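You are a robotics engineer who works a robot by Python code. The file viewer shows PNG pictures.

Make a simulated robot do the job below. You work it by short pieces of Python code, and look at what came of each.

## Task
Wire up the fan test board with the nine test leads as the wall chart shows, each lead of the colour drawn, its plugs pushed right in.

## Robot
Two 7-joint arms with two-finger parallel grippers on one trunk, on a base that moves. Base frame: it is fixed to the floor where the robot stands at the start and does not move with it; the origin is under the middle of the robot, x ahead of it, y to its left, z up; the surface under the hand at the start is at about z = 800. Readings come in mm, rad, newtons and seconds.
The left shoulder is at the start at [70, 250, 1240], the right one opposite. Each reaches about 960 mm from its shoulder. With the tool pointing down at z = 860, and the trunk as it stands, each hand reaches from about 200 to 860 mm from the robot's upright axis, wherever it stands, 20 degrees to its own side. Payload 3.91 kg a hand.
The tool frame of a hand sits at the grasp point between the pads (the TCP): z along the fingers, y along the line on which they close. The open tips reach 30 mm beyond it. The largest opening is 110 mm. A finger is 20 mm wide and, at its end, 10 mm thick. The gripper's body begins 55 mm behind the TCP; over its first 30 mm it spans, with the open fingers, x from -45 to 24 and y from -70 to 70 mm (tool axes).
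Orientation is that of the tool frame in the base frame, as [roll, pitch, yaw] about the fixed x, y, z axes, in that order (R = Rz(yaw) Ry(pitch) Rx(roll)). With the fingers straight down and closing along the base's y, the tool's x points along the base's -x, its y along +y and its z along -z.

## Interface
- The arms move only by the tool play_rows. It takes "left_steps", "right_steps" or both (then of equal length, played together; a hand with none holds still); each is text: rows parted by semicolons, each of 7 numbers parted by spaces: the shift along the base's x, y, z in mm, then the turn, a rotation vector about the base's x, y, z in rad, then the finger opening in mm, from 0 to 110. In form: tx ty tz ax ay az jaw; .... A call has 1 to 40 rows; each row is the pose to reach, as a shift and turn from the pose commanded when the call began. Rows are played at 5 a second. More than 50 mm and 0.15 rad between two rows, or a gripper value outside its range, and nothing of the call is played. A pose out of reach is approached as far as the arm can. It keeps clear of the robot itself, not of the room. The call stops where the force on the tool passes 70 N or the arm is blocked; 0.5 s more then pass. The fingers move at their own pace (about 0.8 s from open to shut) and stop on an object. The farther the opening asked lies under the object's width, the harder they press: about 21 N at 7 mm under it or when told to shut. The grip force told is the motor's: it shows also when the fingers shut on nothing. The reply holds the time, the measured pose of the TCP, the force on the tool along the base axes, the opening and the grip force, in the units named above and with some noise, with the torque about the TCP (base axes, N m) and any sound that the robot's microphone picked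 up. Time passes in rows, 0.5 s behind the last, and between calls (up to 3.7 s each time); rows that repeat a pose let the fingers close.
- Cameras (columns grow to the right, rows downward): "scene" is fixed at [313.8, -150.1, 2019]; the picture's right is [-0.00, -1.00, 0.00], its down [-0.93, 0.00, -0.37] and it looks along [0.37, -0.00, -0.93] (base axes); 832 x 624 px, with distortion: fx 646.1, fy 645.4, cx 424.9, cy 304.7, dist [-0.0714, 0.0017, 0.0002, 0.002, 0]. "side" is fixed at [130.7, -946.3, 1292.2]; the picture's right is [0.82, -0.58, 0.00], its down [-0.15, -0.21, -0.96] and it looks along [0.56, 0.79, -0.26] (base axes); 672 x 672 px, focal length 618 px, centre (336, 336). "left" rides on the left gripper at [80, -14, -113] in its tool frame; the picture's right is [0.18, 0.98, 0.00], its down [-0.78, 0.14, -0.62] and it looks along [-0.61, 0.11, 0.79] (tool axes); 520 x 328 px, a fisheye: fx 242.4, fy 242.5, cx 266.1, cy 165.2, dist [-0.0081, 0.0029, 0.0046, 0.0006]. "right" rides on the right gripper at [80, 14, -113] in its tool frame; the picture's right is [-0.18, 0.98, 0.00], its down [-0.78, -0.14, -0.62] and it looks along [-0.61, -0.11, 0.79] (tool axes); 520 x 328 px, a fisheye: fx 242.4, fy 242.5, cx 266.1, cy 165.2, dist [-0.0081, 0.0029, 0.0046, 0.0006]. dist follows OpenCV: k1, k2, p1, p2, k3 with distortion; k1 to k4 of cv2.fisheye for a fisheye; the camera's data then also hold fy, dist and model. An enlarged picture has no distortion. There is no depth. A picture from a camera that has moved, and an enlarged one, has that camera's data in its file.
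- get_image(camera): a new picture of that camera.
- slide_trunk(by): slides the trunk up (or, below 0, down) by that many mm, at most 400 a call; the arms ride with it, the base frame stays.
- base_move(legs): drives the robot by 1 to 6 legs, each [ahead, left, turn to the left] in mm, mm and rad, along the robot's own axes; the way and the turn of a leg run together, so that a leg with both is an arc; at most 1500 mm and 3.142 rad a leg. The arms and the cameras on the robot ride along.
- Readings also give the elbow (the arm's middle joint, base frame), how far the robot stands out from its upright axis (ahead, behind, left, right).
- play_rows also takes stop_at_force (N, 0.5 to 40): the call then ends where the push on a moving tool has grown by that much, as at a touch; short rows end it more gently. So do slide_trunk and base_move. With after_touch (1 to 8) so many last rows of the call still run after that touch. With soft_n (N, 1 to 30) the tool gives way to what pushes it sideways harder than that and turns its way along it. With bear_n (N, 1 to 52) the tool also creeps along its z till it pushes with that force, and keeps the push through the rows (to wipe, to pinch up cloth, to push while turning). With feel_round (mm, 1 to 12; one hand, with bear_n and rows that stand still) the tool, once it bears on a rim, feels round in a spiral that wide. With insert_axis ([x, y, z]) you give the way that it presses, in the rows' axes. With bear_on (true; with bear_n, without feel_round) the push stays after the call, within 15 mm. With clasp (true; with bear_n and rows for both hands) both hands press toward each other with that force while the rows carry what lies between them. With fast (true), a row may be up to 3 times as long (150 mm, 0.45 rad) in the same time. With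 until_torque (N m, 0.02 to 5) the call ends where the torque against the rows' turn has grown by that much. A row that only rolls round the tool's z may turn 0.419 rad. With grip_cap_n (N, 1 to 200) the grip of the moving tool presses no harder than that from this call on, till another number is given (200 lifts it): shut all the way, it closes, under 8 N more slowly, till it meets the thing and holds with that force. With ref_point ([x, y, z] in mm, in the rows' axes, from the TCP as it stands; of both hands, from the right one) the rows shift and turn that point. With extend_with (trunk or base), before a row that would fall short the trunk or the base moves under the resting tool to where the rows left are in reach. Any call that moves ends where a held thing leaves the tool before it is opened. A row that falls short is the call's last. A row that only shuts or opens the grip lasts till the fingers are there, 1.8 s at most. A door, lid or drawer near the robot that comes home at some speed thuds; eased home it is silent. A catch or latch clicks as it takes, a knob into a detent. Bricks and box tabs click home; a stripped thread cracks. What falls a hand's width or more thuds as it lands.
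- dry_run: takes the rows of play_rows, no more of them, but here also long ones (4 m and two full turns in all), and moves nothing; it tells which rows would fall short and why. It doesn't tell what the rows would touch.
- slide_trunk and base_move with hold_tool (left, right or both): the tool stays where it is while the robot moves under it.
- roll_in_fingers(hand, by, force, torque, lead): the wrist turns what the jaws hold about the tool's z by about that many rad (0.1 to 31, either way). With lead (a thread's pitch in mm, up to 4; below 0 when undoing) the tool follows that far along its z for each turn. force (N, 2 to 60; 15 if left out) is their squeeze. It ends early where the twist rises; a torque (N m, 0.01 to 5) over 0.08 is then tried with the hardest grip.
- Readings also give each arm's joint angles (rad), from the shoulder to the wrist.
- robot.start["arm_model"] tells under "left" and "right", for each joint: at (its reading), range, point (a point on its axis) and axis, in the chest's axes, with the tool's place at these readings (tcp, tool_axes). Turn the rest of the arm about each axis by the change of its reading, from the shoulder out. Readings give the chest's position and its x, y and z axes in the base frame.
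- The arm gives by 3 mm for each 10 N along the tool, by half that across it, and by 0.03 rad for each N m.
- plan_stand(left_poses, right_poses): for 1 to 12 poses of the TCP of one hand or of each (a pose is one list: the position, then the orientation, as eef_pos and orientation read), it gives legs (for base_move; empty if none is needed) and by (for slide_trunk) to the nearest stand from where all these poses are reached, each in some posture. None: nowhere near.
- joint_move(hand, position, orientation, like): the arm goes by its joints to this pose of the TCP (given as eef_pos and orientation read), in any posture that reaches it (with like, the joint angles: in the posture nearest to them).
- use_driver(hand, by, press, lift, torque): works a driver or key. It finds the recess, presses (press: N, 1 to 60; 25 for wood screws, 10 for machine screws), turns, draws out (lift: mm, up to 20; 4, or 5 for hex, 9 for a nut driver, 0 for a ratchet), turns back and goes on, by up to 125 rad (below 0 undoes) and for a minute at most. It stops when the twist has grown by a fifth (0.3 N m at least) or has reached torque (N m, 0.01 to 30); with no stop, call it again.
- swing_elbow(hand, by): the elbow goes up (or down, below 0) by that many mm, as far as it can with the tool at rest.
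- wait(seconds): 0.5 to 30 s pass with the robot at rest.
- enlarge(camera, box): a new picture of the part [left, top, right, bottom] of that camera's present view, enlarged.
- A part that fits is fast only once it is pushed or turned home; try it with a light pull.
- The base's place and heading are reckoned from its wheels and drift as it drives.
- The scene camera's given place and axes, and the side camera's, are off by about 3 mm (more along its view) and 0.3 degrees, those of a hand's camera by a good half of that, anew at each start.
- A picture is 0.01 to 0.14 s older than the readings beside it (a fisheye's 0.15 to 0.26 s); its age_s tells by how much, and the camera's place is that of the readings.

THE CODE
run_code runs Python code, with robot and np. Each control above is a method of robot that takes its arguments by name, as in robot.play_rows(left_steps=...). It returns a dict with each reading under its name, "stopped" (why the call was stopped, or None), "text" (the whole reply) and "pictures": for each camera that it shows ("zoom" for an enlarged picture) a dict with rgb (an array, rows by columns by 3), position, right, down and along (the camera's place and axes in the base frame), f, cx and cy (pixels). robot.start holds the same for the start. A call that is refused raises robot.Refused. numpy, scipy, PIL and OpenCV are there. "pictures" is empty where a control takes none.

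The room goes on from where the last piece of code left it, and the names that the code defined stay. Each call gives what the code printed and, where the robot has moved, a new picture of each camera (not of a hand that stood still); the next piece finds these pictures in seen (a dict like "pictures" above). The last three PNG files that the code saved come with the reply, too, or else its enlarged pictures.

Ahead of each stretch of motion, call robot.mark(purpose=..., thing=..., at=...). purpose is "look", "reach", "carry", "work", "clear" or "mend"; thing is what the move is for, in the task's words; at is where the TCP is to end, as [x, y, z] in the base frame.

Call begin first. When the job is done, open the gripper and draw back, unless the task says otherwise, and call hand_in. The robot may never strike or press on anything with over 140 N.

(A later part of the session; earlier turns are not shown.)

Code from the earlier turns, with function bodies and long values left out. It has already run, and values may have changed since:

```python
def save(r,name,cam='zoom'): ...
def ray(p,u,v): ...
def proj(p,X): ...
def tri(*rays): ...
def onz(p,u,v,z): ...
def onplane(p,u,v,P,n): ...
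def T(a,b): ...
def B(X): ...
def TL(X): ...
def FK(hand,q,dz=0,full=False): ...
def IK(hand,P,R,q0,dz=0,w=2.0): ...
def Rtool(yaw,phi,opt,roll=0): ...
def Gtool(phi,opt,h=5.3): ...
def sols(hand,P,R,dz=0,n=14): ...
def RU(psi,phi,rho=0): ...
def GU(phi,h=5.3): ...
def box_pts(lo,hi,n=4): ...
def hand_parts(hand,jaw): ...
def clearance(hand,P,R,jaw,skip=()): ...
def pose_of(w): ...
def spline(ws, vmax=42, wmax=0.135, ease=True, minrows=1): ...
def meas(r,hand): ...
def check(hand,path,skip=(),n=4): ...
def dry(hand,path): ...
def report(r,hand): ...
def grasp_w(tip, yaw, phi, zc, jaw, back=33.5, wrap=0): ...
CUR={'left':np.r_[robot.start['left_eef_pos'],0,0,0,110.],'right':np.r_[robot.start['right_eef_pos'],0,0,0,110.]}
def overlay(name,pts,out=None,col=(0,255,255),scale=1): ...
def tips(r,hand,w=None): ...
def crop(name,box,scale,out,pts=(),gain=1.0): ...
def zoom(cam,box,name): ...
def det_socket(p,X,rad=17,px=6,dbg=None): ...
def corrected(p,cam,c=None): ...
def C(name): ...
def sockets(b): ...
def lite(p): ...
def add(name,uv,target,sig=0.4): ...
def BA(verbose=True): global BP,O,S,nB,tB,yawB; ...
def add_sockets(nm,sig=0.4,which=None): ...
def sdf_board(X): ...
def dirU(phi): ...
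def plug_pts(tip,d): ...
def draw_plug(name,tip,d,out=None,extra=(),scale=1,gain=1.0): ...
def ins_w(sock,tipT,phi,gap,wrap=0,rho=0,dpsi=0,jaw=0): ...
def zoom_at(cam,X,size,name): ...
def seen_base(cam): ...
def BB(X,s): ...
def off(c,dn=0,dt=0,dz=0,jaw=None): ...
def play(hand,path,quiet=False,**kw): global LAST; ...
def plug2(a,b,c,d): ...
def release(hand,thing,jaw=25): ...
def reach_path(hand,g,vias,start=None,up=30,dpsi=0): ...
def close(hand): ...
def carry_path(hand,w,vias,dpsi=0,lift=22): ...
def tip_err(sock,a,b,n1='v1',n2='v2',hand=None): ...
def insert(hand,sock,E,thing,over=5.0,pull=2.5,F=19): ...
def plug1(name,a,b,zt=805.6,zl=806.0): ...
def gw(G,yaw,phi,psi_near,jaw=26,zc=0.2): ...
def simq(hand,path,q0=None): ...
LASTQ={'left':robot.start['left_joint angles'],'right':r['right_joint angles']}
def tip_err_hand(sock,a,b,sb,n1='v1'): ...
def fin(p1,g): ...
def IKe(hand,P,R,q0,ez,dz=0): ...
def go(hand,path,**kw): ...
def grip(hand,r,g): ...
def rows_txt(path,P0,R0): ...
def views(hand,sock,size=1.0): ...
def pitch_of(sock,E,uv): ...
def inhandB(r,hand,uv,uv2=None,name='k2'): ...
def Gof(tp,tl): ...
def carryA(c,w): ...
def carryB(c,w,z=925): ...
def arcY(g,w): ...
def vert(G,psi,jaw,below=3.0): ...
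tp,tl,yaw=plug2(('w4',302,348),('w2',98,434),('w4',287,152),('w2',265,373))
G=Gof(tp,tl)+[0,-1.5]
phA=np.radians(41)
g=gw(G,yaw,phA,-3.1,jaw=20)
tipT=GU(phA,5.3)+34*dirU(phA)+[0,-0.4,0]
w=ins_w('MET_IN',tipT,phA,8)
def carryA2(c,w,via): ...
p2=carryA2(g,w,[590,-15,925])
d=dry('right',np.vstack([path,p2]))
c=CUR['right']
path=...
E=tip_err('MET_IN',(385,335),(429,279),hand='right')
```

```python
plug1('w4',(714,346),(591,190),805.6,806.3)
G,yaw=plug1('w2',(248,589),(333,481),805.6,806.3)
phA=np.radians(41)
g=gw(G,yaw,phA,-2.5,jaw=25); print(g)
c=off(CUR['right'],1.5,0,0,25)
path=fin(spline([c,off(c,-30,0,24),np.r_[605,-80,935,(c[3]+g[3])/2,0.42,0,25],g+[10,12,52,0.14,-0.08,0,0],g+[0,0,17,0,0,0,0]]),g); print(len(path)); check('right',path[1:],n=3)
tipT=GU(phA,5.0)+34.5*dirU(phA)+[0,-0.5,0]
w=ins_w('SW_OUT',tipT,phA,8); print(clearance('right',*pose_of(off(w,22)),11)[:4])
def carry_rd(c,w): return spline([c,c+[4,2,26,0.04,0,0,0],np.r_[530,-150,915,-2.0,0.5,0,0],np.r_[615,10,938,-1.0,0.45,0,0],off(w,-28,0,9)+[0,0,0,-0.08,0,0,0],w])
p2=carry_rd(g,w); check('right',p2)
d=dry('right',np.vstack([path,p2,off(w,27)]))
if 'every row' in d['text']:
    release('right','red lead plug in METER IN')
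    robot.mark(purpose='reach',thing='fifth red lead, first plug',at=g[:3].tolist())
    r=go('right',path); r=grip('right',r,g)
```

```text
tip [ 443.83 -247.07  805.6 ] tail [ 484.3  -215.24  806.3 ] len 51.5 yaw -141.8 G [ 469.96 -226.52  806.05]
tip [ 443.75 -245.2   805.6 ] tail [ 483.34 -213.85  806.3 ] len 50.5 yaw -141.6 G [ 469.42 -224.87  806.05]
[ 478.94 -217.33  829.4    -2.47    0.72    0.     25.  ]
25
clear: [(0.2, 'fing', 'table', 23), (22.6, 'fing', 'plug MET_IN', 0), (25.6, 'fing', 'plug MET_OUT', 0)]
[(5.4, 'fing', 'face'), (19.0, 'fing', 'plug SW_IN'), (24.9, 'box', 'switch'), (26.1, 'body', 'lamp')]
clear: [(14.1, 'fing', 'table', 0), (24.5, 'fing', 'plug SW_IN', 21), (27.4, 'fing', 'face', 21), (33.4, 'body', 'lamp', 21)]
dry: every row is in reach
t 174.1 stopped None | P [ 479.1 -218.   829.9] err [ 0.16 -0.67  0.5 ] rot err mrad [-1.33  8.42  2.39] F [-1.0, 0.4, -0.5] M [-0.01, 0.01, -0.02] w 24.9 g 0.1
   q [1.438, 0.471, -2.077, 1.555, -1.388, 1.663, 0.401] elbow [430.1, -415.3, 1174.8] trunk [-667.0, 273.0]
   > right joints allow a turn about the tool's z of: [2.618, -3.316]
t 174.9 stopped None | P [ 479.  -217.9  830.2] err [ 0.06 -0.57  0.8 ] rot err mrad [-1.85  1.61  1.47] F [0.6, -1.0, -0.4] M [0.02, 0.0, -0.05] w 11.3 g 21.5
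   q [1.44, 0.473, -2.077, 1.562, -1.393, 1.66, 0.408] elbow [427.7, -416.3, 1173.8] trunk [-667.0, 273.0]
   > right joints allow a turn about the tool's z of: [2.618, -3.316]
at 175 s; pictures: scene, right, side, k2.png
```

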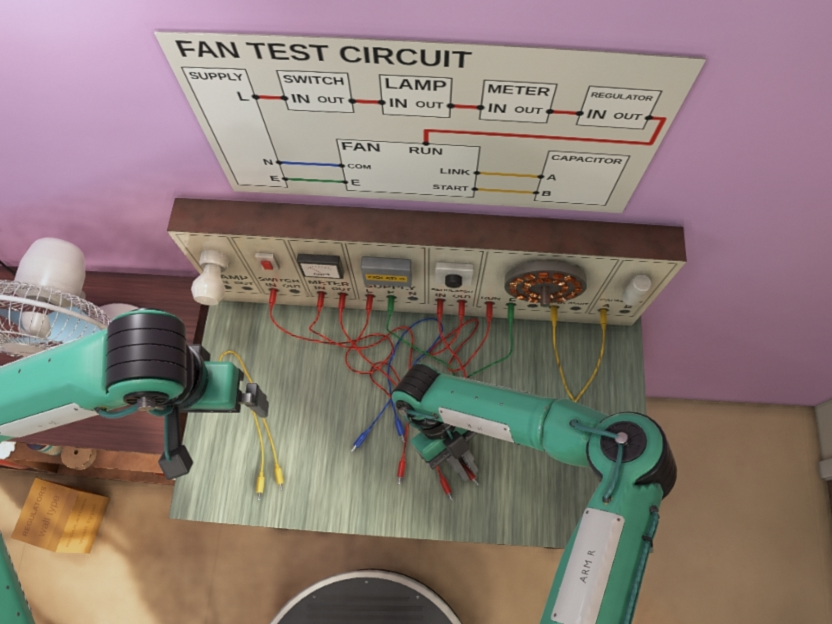

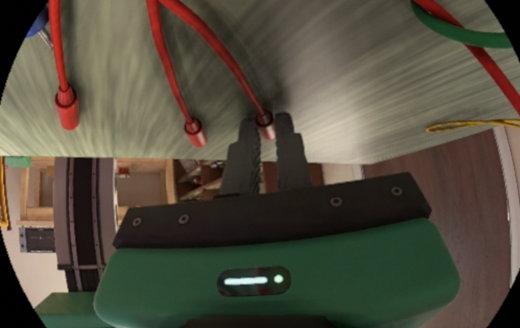

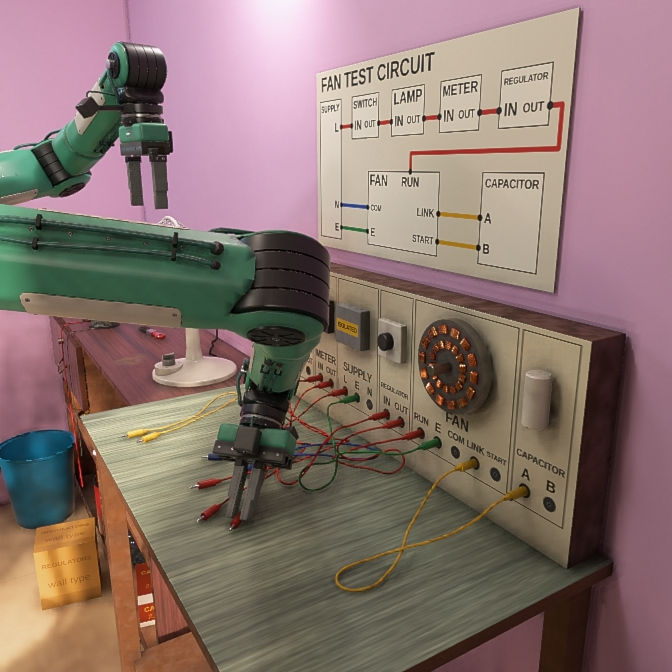

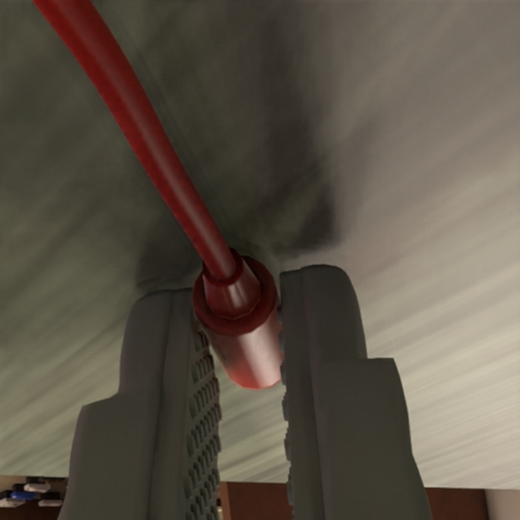

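```python
c=CUR['right']
path=spline([c,c+[4,2,26,0.04,0,0,0],np.r_[525,-155,935,-2.0,0.55,0,0],np.r_[625,0,955,-1.0,0.55,0,0],off(w,-28,0,10)+[0,0,0,-0.08,0,0,0],w]); check('right',path)
Lt=np.array(r['left_eef_pos'])
print(min(np.linalg.norm(pose_of(x)[0]+pose_of(x)[1]@[0,0,-190]-(Lt+[0,yy,-30])) for x in path for yy in(-60,60)))
robot.mark(purpose='carry',thing='red lead plug to SWITCH OUT',at=off(w,22)[:3].tolist())
r=go('right',path); views('right','SW_OUT')
```

```text
clear: [(14.6, 'fing', 'table', 0), (24.5, 'fing', 'plug SW_IN', 20), (27.4, 'fing', 'face', 20), (33.4, 'body', 'lamp', 20)]
136.70753006024597
t 179.7 stopped None | P [746.  107.4 897.8] err [ 1.52  2.1  -0.71] rot err mrad [ -3.38 -10.21  -2.94] F [0.0, 0.2, -0.1] M [0.02, -0.02, -0.01] w 11.3 g 20.5
   q [1.571, -0.145, -2.15, 1.079, -2.128, 0.974, -1.457] elbow [462.2, -172.2, 1214.9] trunk [-667.0, 273.0]
   > right joints allow a turn about the tool's z of: [4.887, -1.571]
at 180 s; pictures: scene, right, side, v1.png, v2.png, v3.png
```

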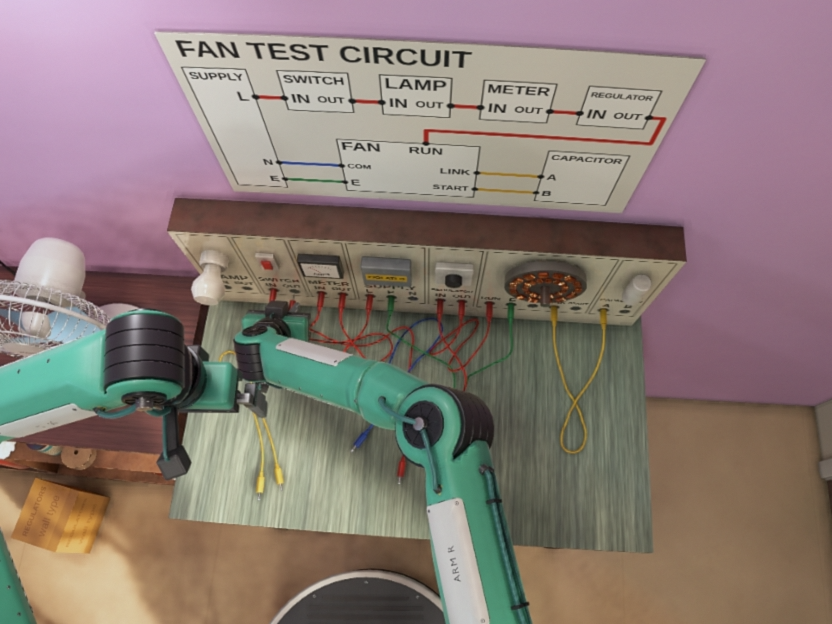

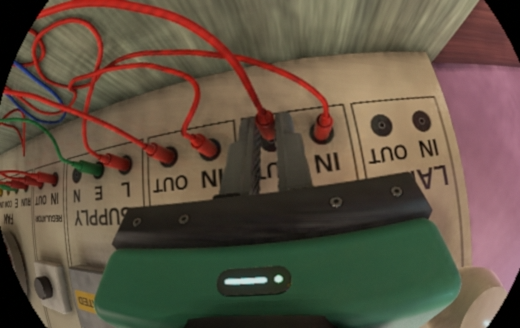

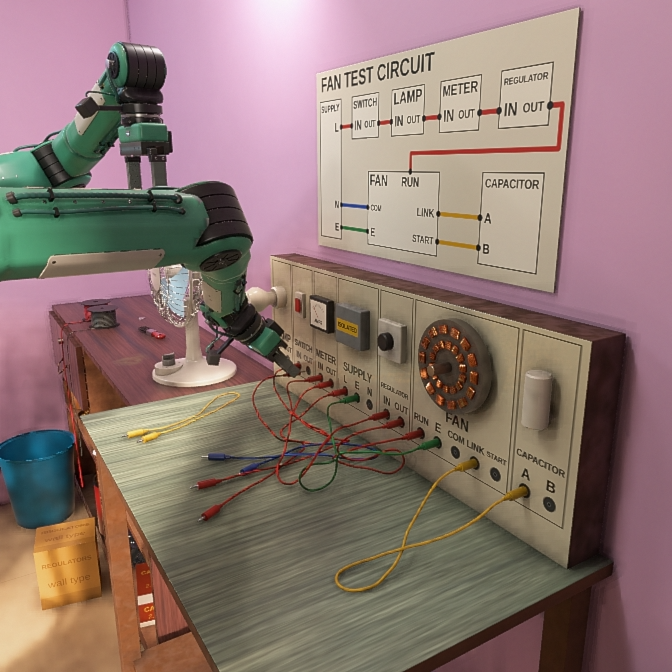

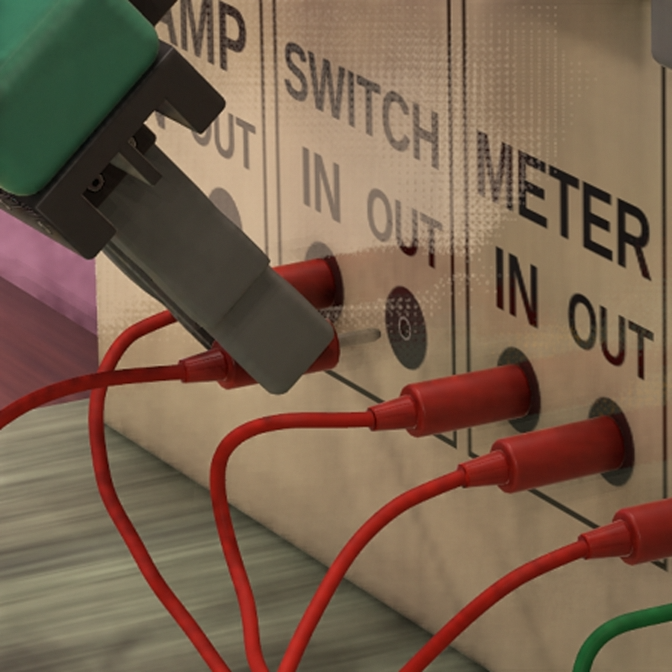

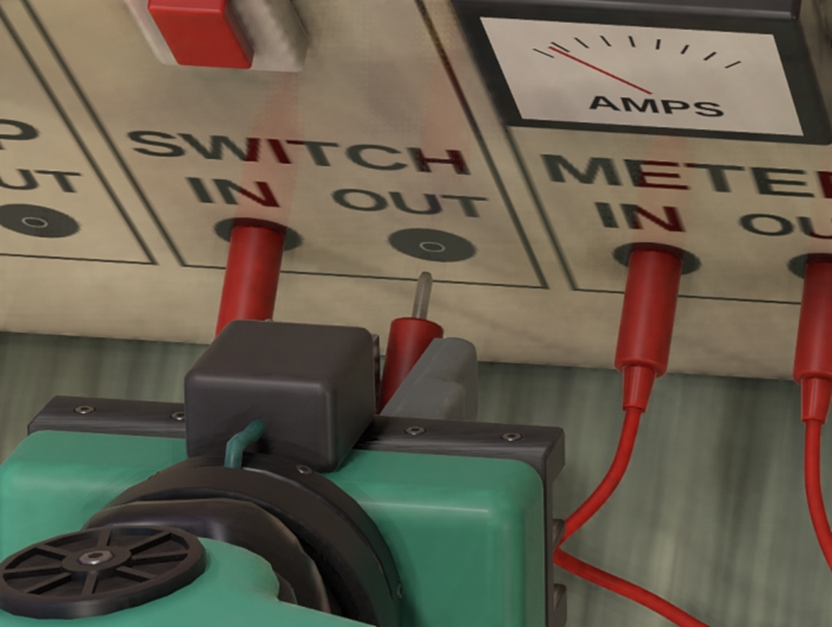

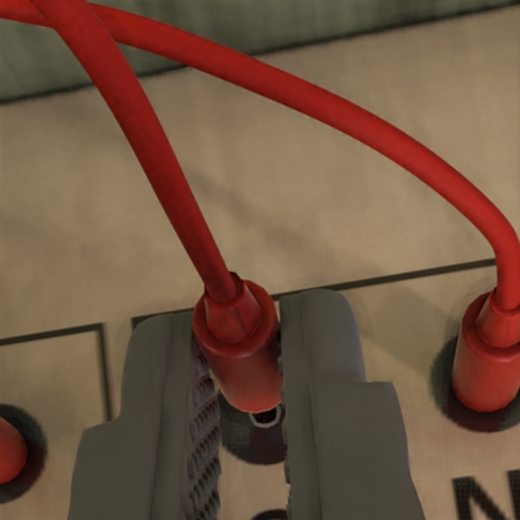

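```python
E=tip_err('SW_OUT',(381,333),(426,271),hand='right'); pitch_of('SW_OUT',E,(184,371))
if np.abs(E[1:]).max()<3: r=insert('right','SW_OUT',E,'push red plug into SWITCH OUT'); LASTQ['right']=r['right_joint angles']
zoom('side',[190,400,330,540],'w2')
```

```text
tip vs socket (n,t,z) [-6.47  0.51 -0.33] res 0.09
 tip in commanded tool [-20.25   0.01  50.11] assumed [-19.32  -0.5   48.86]
len 51.8 pitch deg -0.1
t 182.8 stopped None | P [765.4 104.8 897.8] err [ 3.02  1.19 -1.04] rot err mrad [ -2.76 -12.26  -1.28] F [4.7, 1.5, 0.6] M [0.06, -0.14, 0.11] w 11.3 g 21.6
   q [1.553, -0.155, -2.145, 1.0, -2.107, 0.942, -1.52] elbow [462.4, -172.2, 1209.2] trunk [-667.0, 273.0]
   > right joints allow a turn about the tool's z of: [4.887, -1.571]
   > heard: snap
advance 20.90495384966239 home 20.471981824364683
at 183 s; pictures: scene, right, side, v1.png, v2.png, w2.png
```

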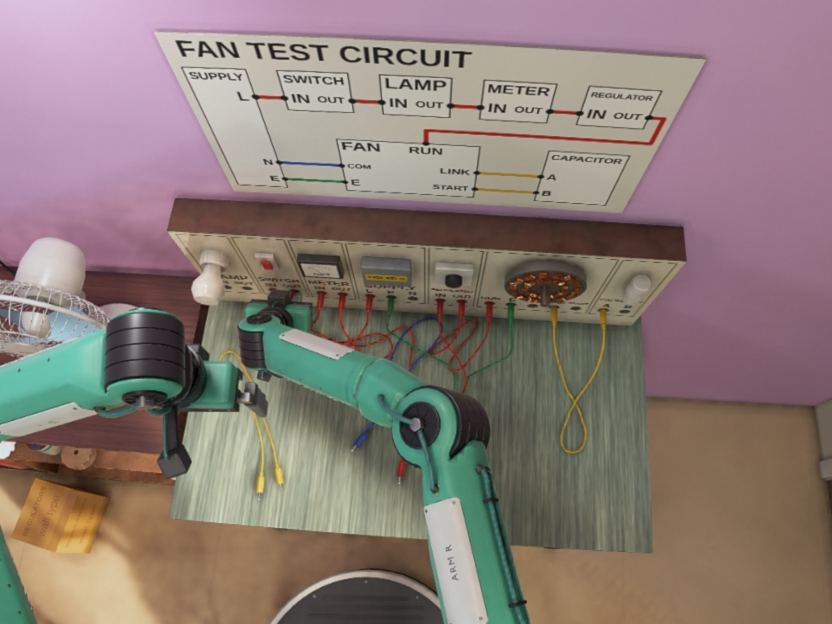

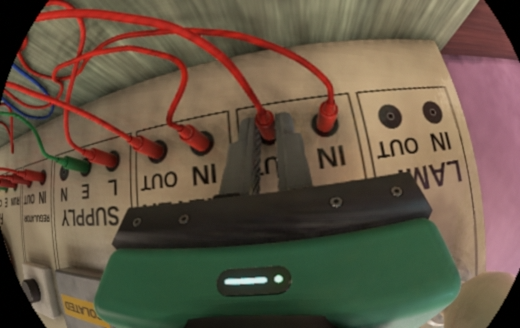

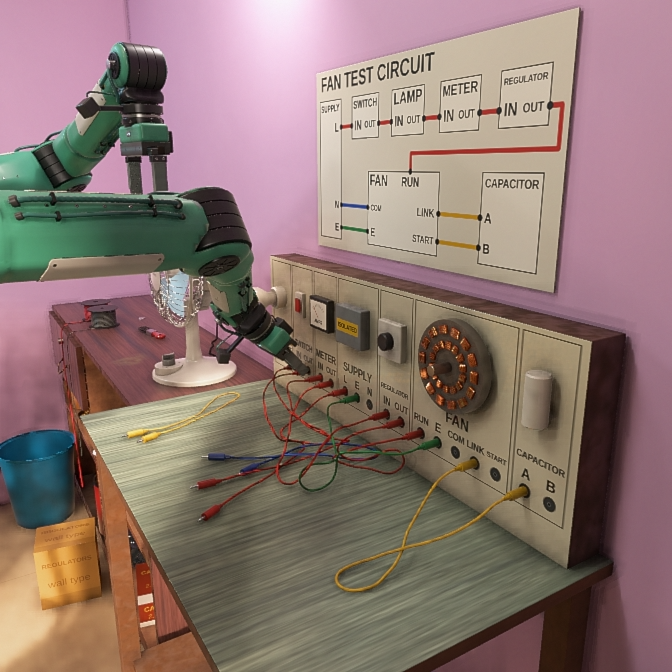

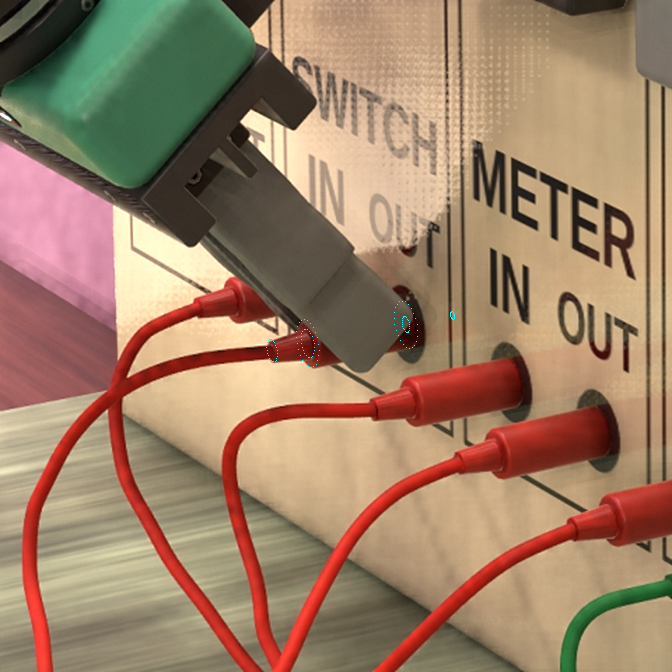

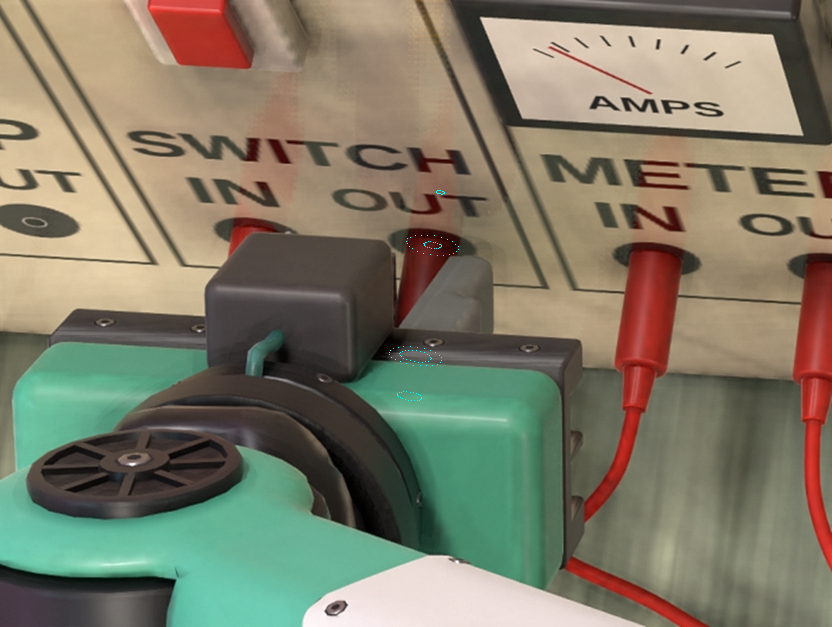

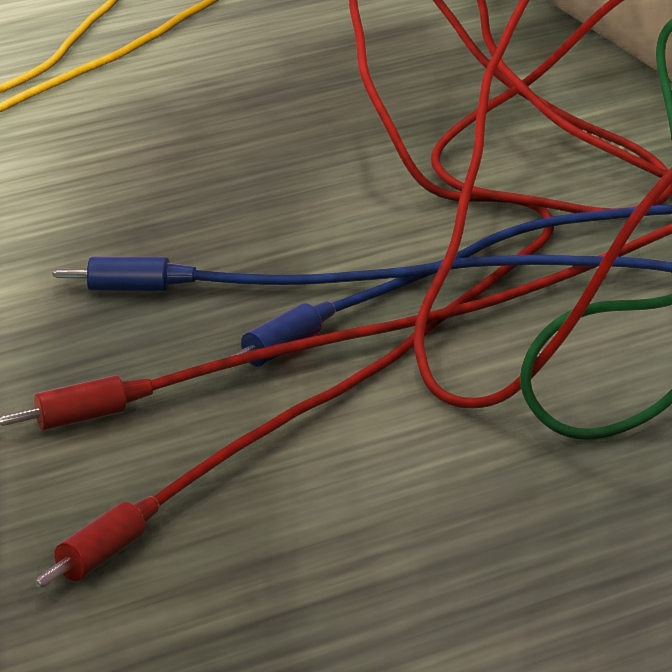

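```python
G,yaw=plug1('w2',(52,273),(195,274),805.6,805.9)
for phd in (48,50,52):
    phB=-np.radians(phd); tipT=GU(phB,5.3)+34*dirU(phB); w=ins_w('COM',tipT,phB,7,wrap=-1); print(phd,clearance('right',*pose_of(off(w,21)),11)[:4])
phB=-np.radians(50); tipT=GU(phB,5.3)+34*dirU(phB); w=ins_w('COM',tipT,phB,7,wrap=-1)
g=gw(G,yaw,phB,-0.5,jaw=25); print(g)
c=off(CUR['right'],1.5,0,0,25)
path=fin(spline([c,off(c,-30,0,24),np.r_[615,25,935,(c[3]+g[3])/2,0.0,0,25],g+[10,2,56,0.04,0.12,0,0],g+[0,0,17,0,0,0,0]]),g); print(len(path)); check('right',path[1:],n=3)
def carry_b2(c,w): return spline([c,c+[3,-2,26,-0.04,0,0,0],np.r_[555,-110,925,-1.45,-0.40,0,0],np.r_[625,-265,935,-2.5,-0.42,0,0],off(w,-30,5,8)+[0,0,0,0.08,0.06,0,0],w])
p2=carry_b2(g,w); check('right',p2); print(simq('right',np.vstack([path,p2]))[::4])
d=dry('right',np.vstack([path,p2,off(w,27)]))
if 'every row' in d['text']:
    release('right','red lead plug in SWITCH OUT')
    robot.mark(purpose='reach',thing='blue lead, first plug',at=g[:3].tolist())
    r=go('right',path); r=grip('right',r,g)
```

```text
tip [502.82 -11.66 805.6 ] tail [544.27 -43.24 805.9 ] len 52.1 yaw 142.7 G [529.51 -32.   805.79]
48 [(6.6, 'fing', 'face'), (8.6, 'cam', 'shaft'), (17.9, 'cam', 'stator'), (19.6, 'fing', 'plug FE')]
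50 [(7.1, 'fing', 'face'), (11.5, 'cam', 'shaft'), (19.5, 'fing', 'plug FE'), (19.5, 'fing', 'plug LINK')]
52 [(7.7, 'fing', 'face'), (15.6, 'cam', 'shaft'), (19.5, 'fing', 'plug FE'), (19.5, 'fing', 'plug LINK')]
[542.67 -42.03 827.14  -0.65  -0.87   0.    25.  ]
19
clear: [(0.2, 'fing', 'table', 17), (23.4, 'fing', 'plug SW_OUT', 0), (26.7, 'fing', 'plug SW_IN', 0)]
clear: [(14.5, 'fing', 'table', 0), (24.3, 'fing', 'plug FE', 22), (25.1, 'fing', 'plug LINK', 23), (27.6, 'cam', 'shaft', 23)]
[[ 1.55 -0.16 -2.14  1.   -2.1   0.95 -1.52  0.  ]
 [ 1.63  0.02 -2.01  1.32 -1.79  1.15 -1.51  0.04]
 [ 1.55  0.21 -1.86  1.37 -1.39  1.28 -1.62  0.03]
 [ 1.35  0.37 -1.73  1.3  -1.05  1.36 -1.76  0.04]
 [ 1.18  0.37 -1.69  1.16 -0.92  1.38 -1.9   0.01]
 [ 1.23  0.44 -1.67  1.27 -0.92  1.32 -1.78  0.07]
 [ 1.43  0.62 -1.8   1.65 -1.22  1.   -1.14  0.11]
 [ 1.55  0.75 -1.9   1.81 -1.47  0.88 -0.51  0.08]
 [ 1.58  0.89 -1.93  1.82 -1.64  0.82 -0.02  0.07]
 [ 1.56  0.97 -1.93  1.78 -1.9   0.78  0.52  0.12]
 [ 1.31  1.01 -1.76  1.75 -2.63  0.75  1.27  0.17]]
dry: every row is in reach
t 187.3 stopped None | P [543.8 -41.6 828.2] err [1.13 0.43 1.06] rot err mrad [-5.79 -2.71  4.01] F [-0.3, 0.6, -0.5] M [-0.01, 0.01, -0.01] w 25.2 g 0.0
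   q [1.203, 0.384, -1.705, 1.197, -0.916, 1.365, -1.885] elbow [421.1, -381.6, 1092.4] trunk [-667.0, 273.0]
   > right joints allow a turn about the tool's z of: [5.236, -1.222]
t 188.1 stopped None | P [543.6 -41.5 828.2] err [0.93 0.53 1.06] rot err mrad [-5.8  -2.69 -3.99] F [-0.3, 0.1, 0.7] M [0.01, -0.02, -0.02] w 11.1 g 21.1
   q [1.201, 0.387, -1.703, 1.203, -0.916, 1.36, -1.878] elbow [420.9, -384.0, 1092.2] trunk [-667.0, 273.0]
   > right joints allow a turn about the tool's z of: [5.236, -1.222]
at 188 s; pictures: scene, right, side, k2.png
```

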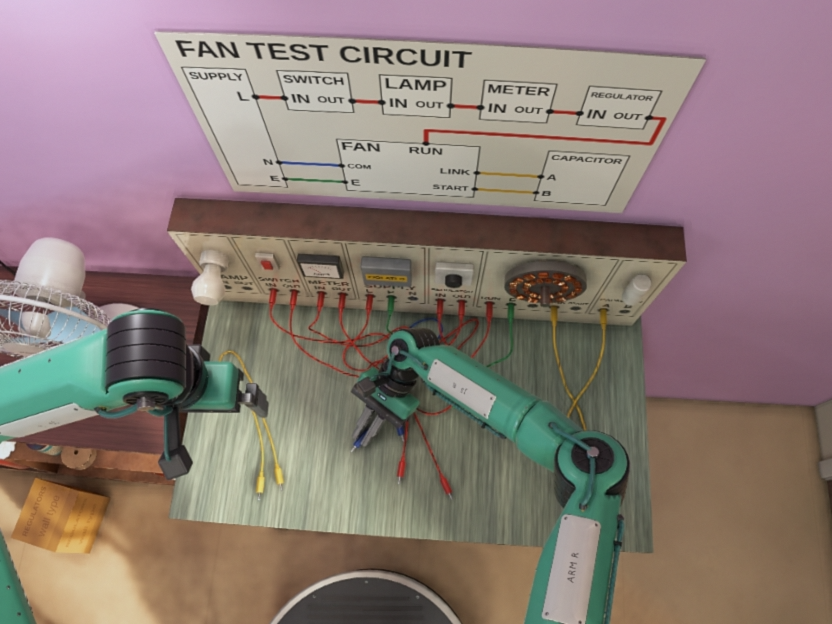

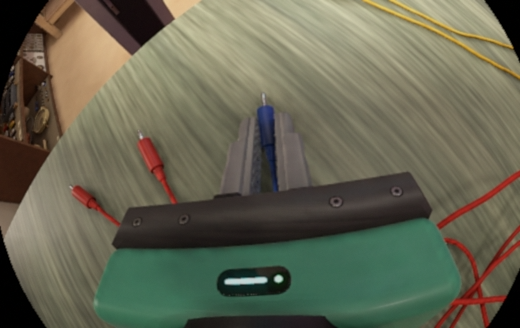

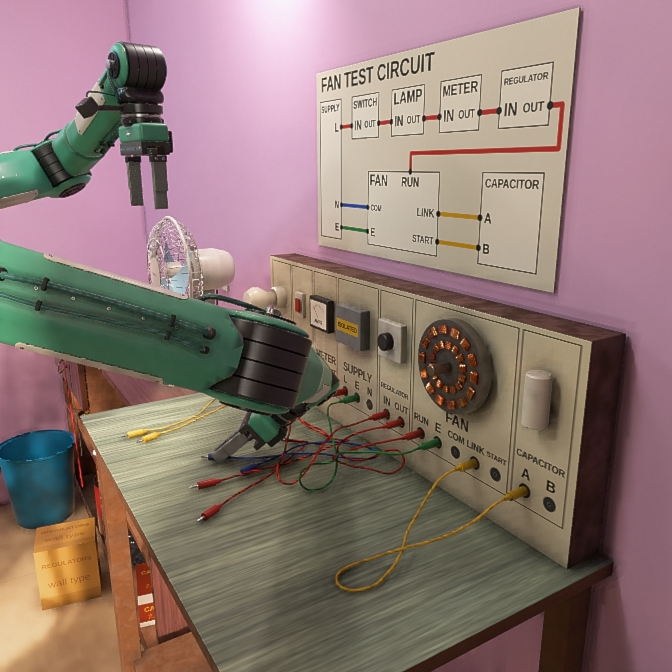

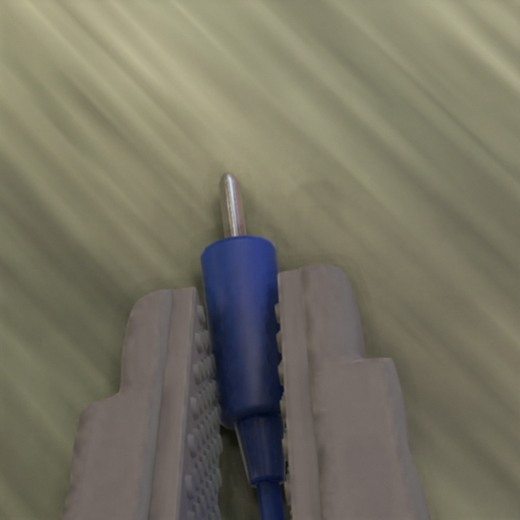

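```python
tipT=inhandB(r,'right',(227,173),(268,481))
w=ins_w('COM',tipT,phB,7,wrap=-1); path=carry_b2(CUR['right'],w)
robot.mark(purpose='carry',thing='blue lead plug to FAN COM',at=off(w,21)[:3].tolist())
r=go('right',path); views('right','COM')
```

```text
tipT [15.44 -1.03 53.12]
yaw in hand (tool y) -0.7913012946082673 len 52.19437702232711
t 194.0 stopped None | P [ 711.5 -352.   894.5] err [ 0.24 -0.08 -2.13] rot err mrad [-2.02  4.8   2.28] F [-0.3, 0.6, -0.2] M [0.03, 0.05, 0.0] w 11.2 g 21.7
   q [1.374, 0.955, -1.854, 1.682, -2.735, 0.756, 1.461] elbow [310.8, -566.9, 1178.1] trunk [-667.0, 273.0]
   > right joints allow a turn about the tool's z of: [2.618, -5.061]
at 194 s; pictures: scene, right, side, v1.png, v2.png, v3.png
```

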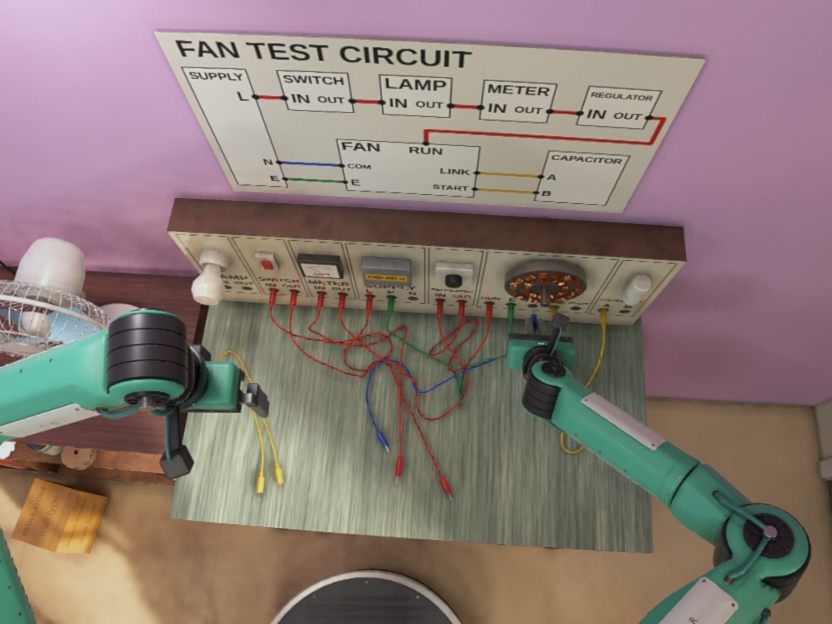

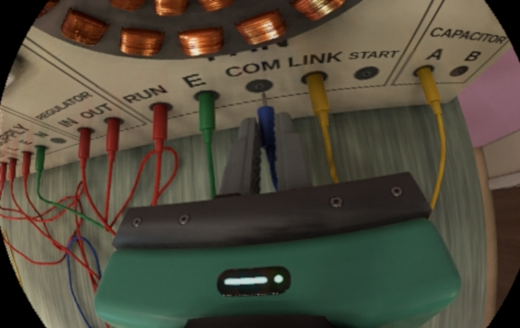

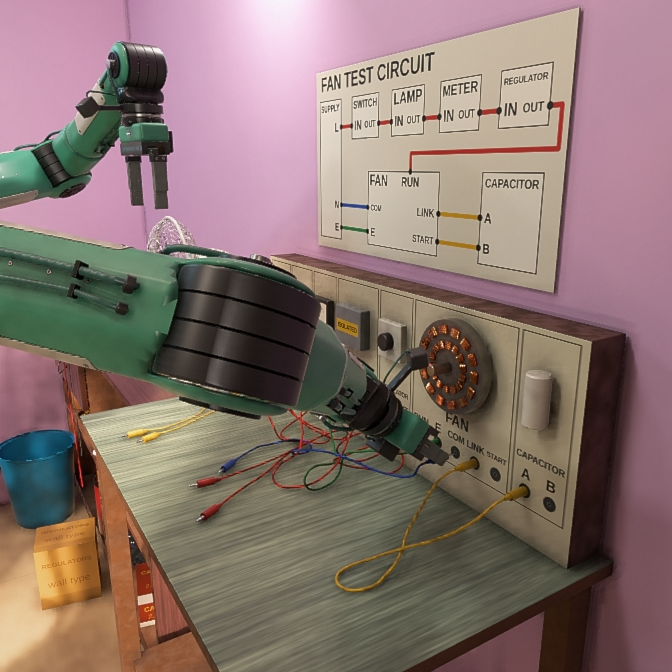

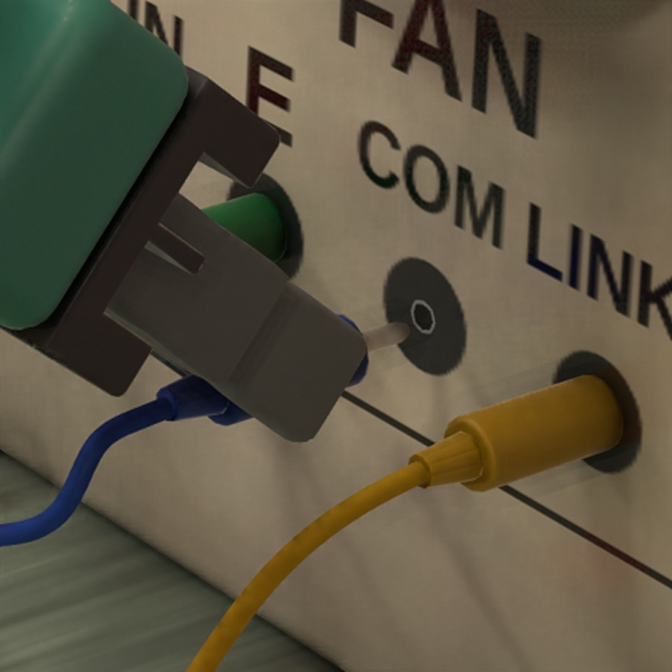

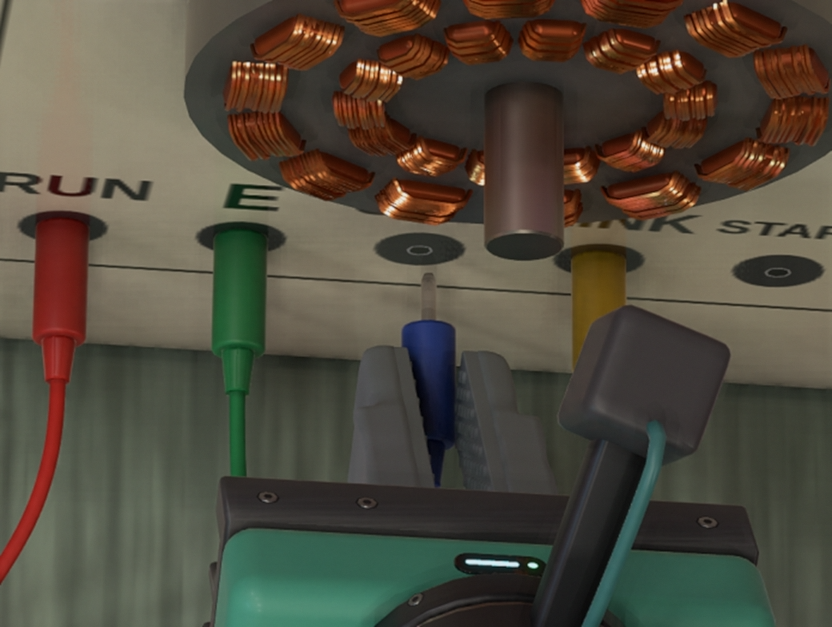

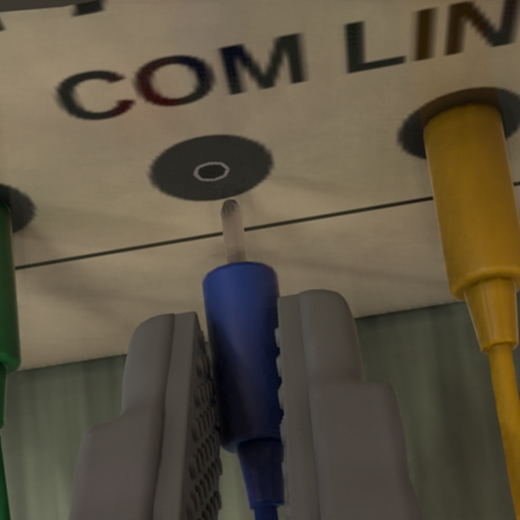

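```python
E1=tip_err('COM',(409,329),(429,272),hand='right'); E2=tip_err_hand('COM',(409,329),(230,199),(211.5,171)); E=(E1+E2)/2; pitch_of('COM',E,(163,403))
if np.abs(E[1:]).max()<3.2 and np.abs(E1-E2)[1:].max()<1.3: r=insert('right','COM',E,'push blue plug into FAN COM'); LASTQ['right']=r['right_joint angles']
zoom('scene',[280,305,530,505],'w')
```

```text
tip vs socket (n,t,z) [-5.61 -2.31  0.01] res 0.15
 tip in commanded tool [16.34  1.28 54.18] assumed [15.44 -1.03 53.12]
by hand cam [-5.67 -2.55  0.17] res 0.02 du [12.43  1.91]
len 52.9 pitch deg -0.7
t 197.3 stopped None | P [ 731.3 -351.1  896.1] err [ 2.77 -0.46 -0.43] rot err mrad [ 3.77  2.41 -0.7 ] F [3.2, -2.5, -2.4] M [-0.06, -0.01, -0.05] w 11.2 g 20.8
   q [1.384, 0.916, -1.861, 1.62, -2.71, 0.731, 1.454] elbow [321.7, -556.8, 1179.6] trunk [-667.0, 273.0]
   > right joints allow a turn about the tool's z of: [2.618, -5.061]
   > heard: snap
advance 19.937379235817488 home 19.64120875421645
at 197 s; pictures: scene, right, side, v1.png, v2.png, w.png
```

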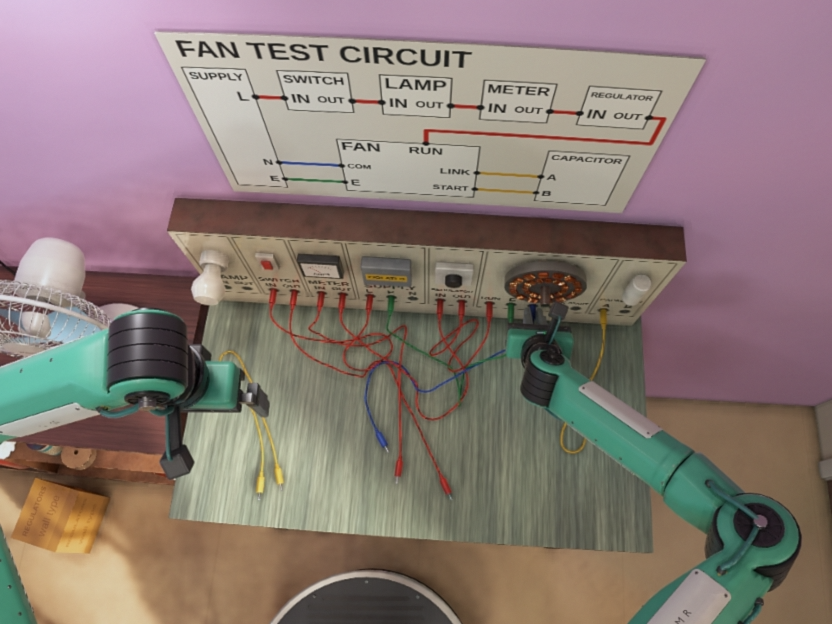

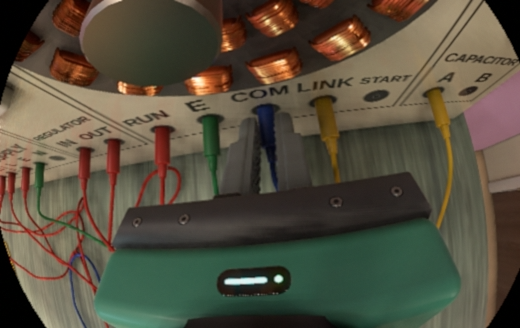

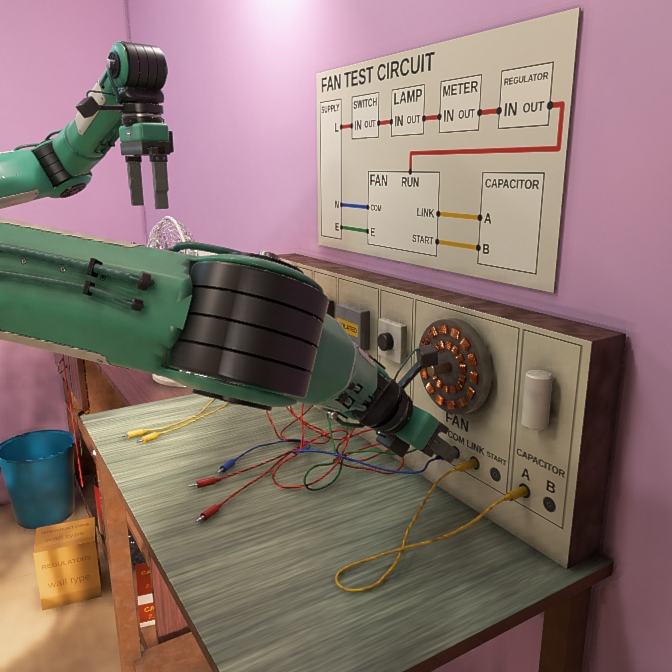

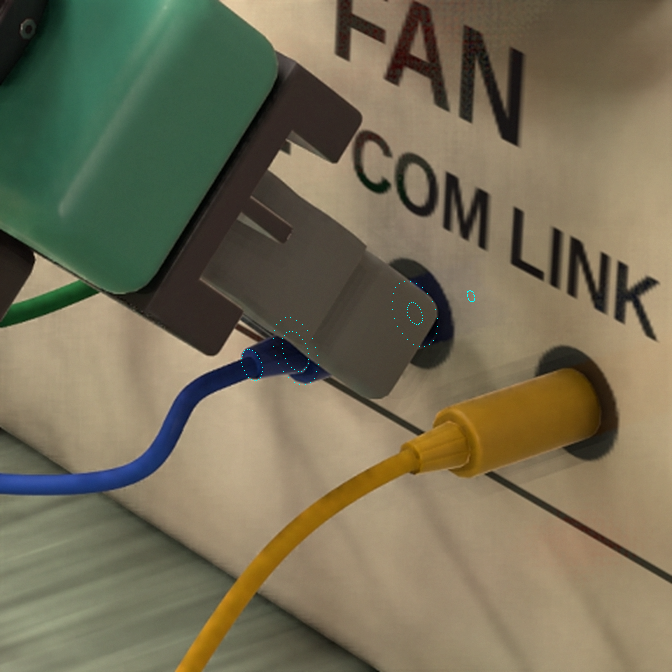

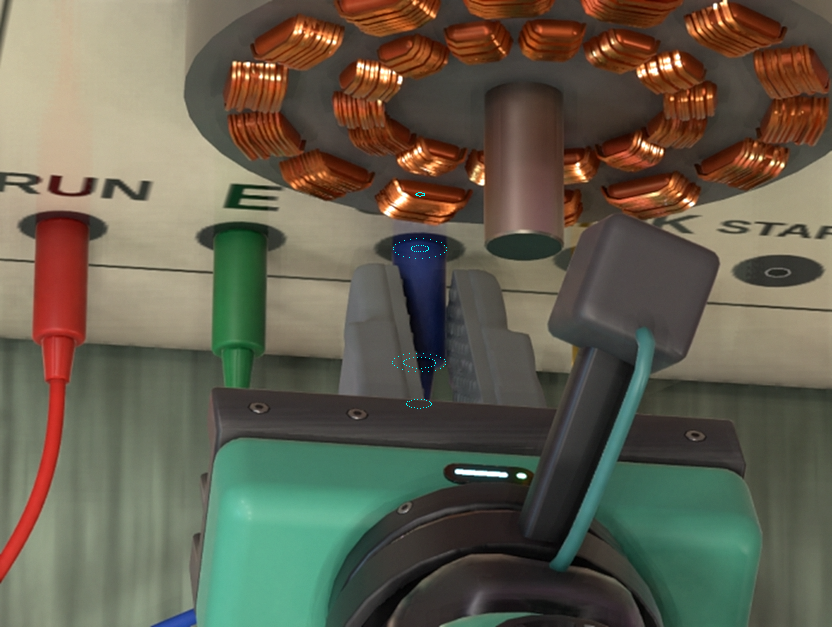

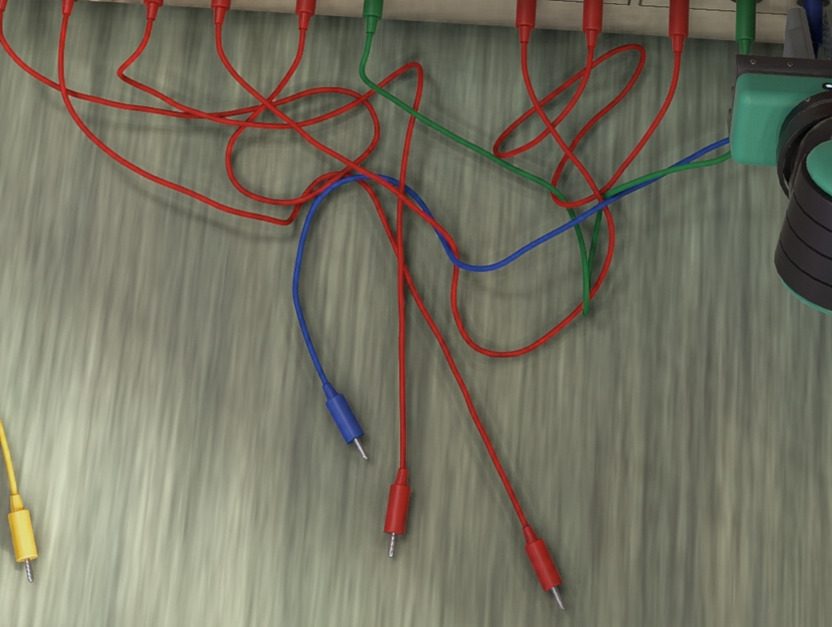

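```python
zoom('scene',[335,315,465,413],'w3'); zoom('scene',[355,415,475,505],'w1'); zoom('side',[180,435,280,535],'w2')
```

```text
at 197 s; pictures: w3.png, w1.png, w2.png
```

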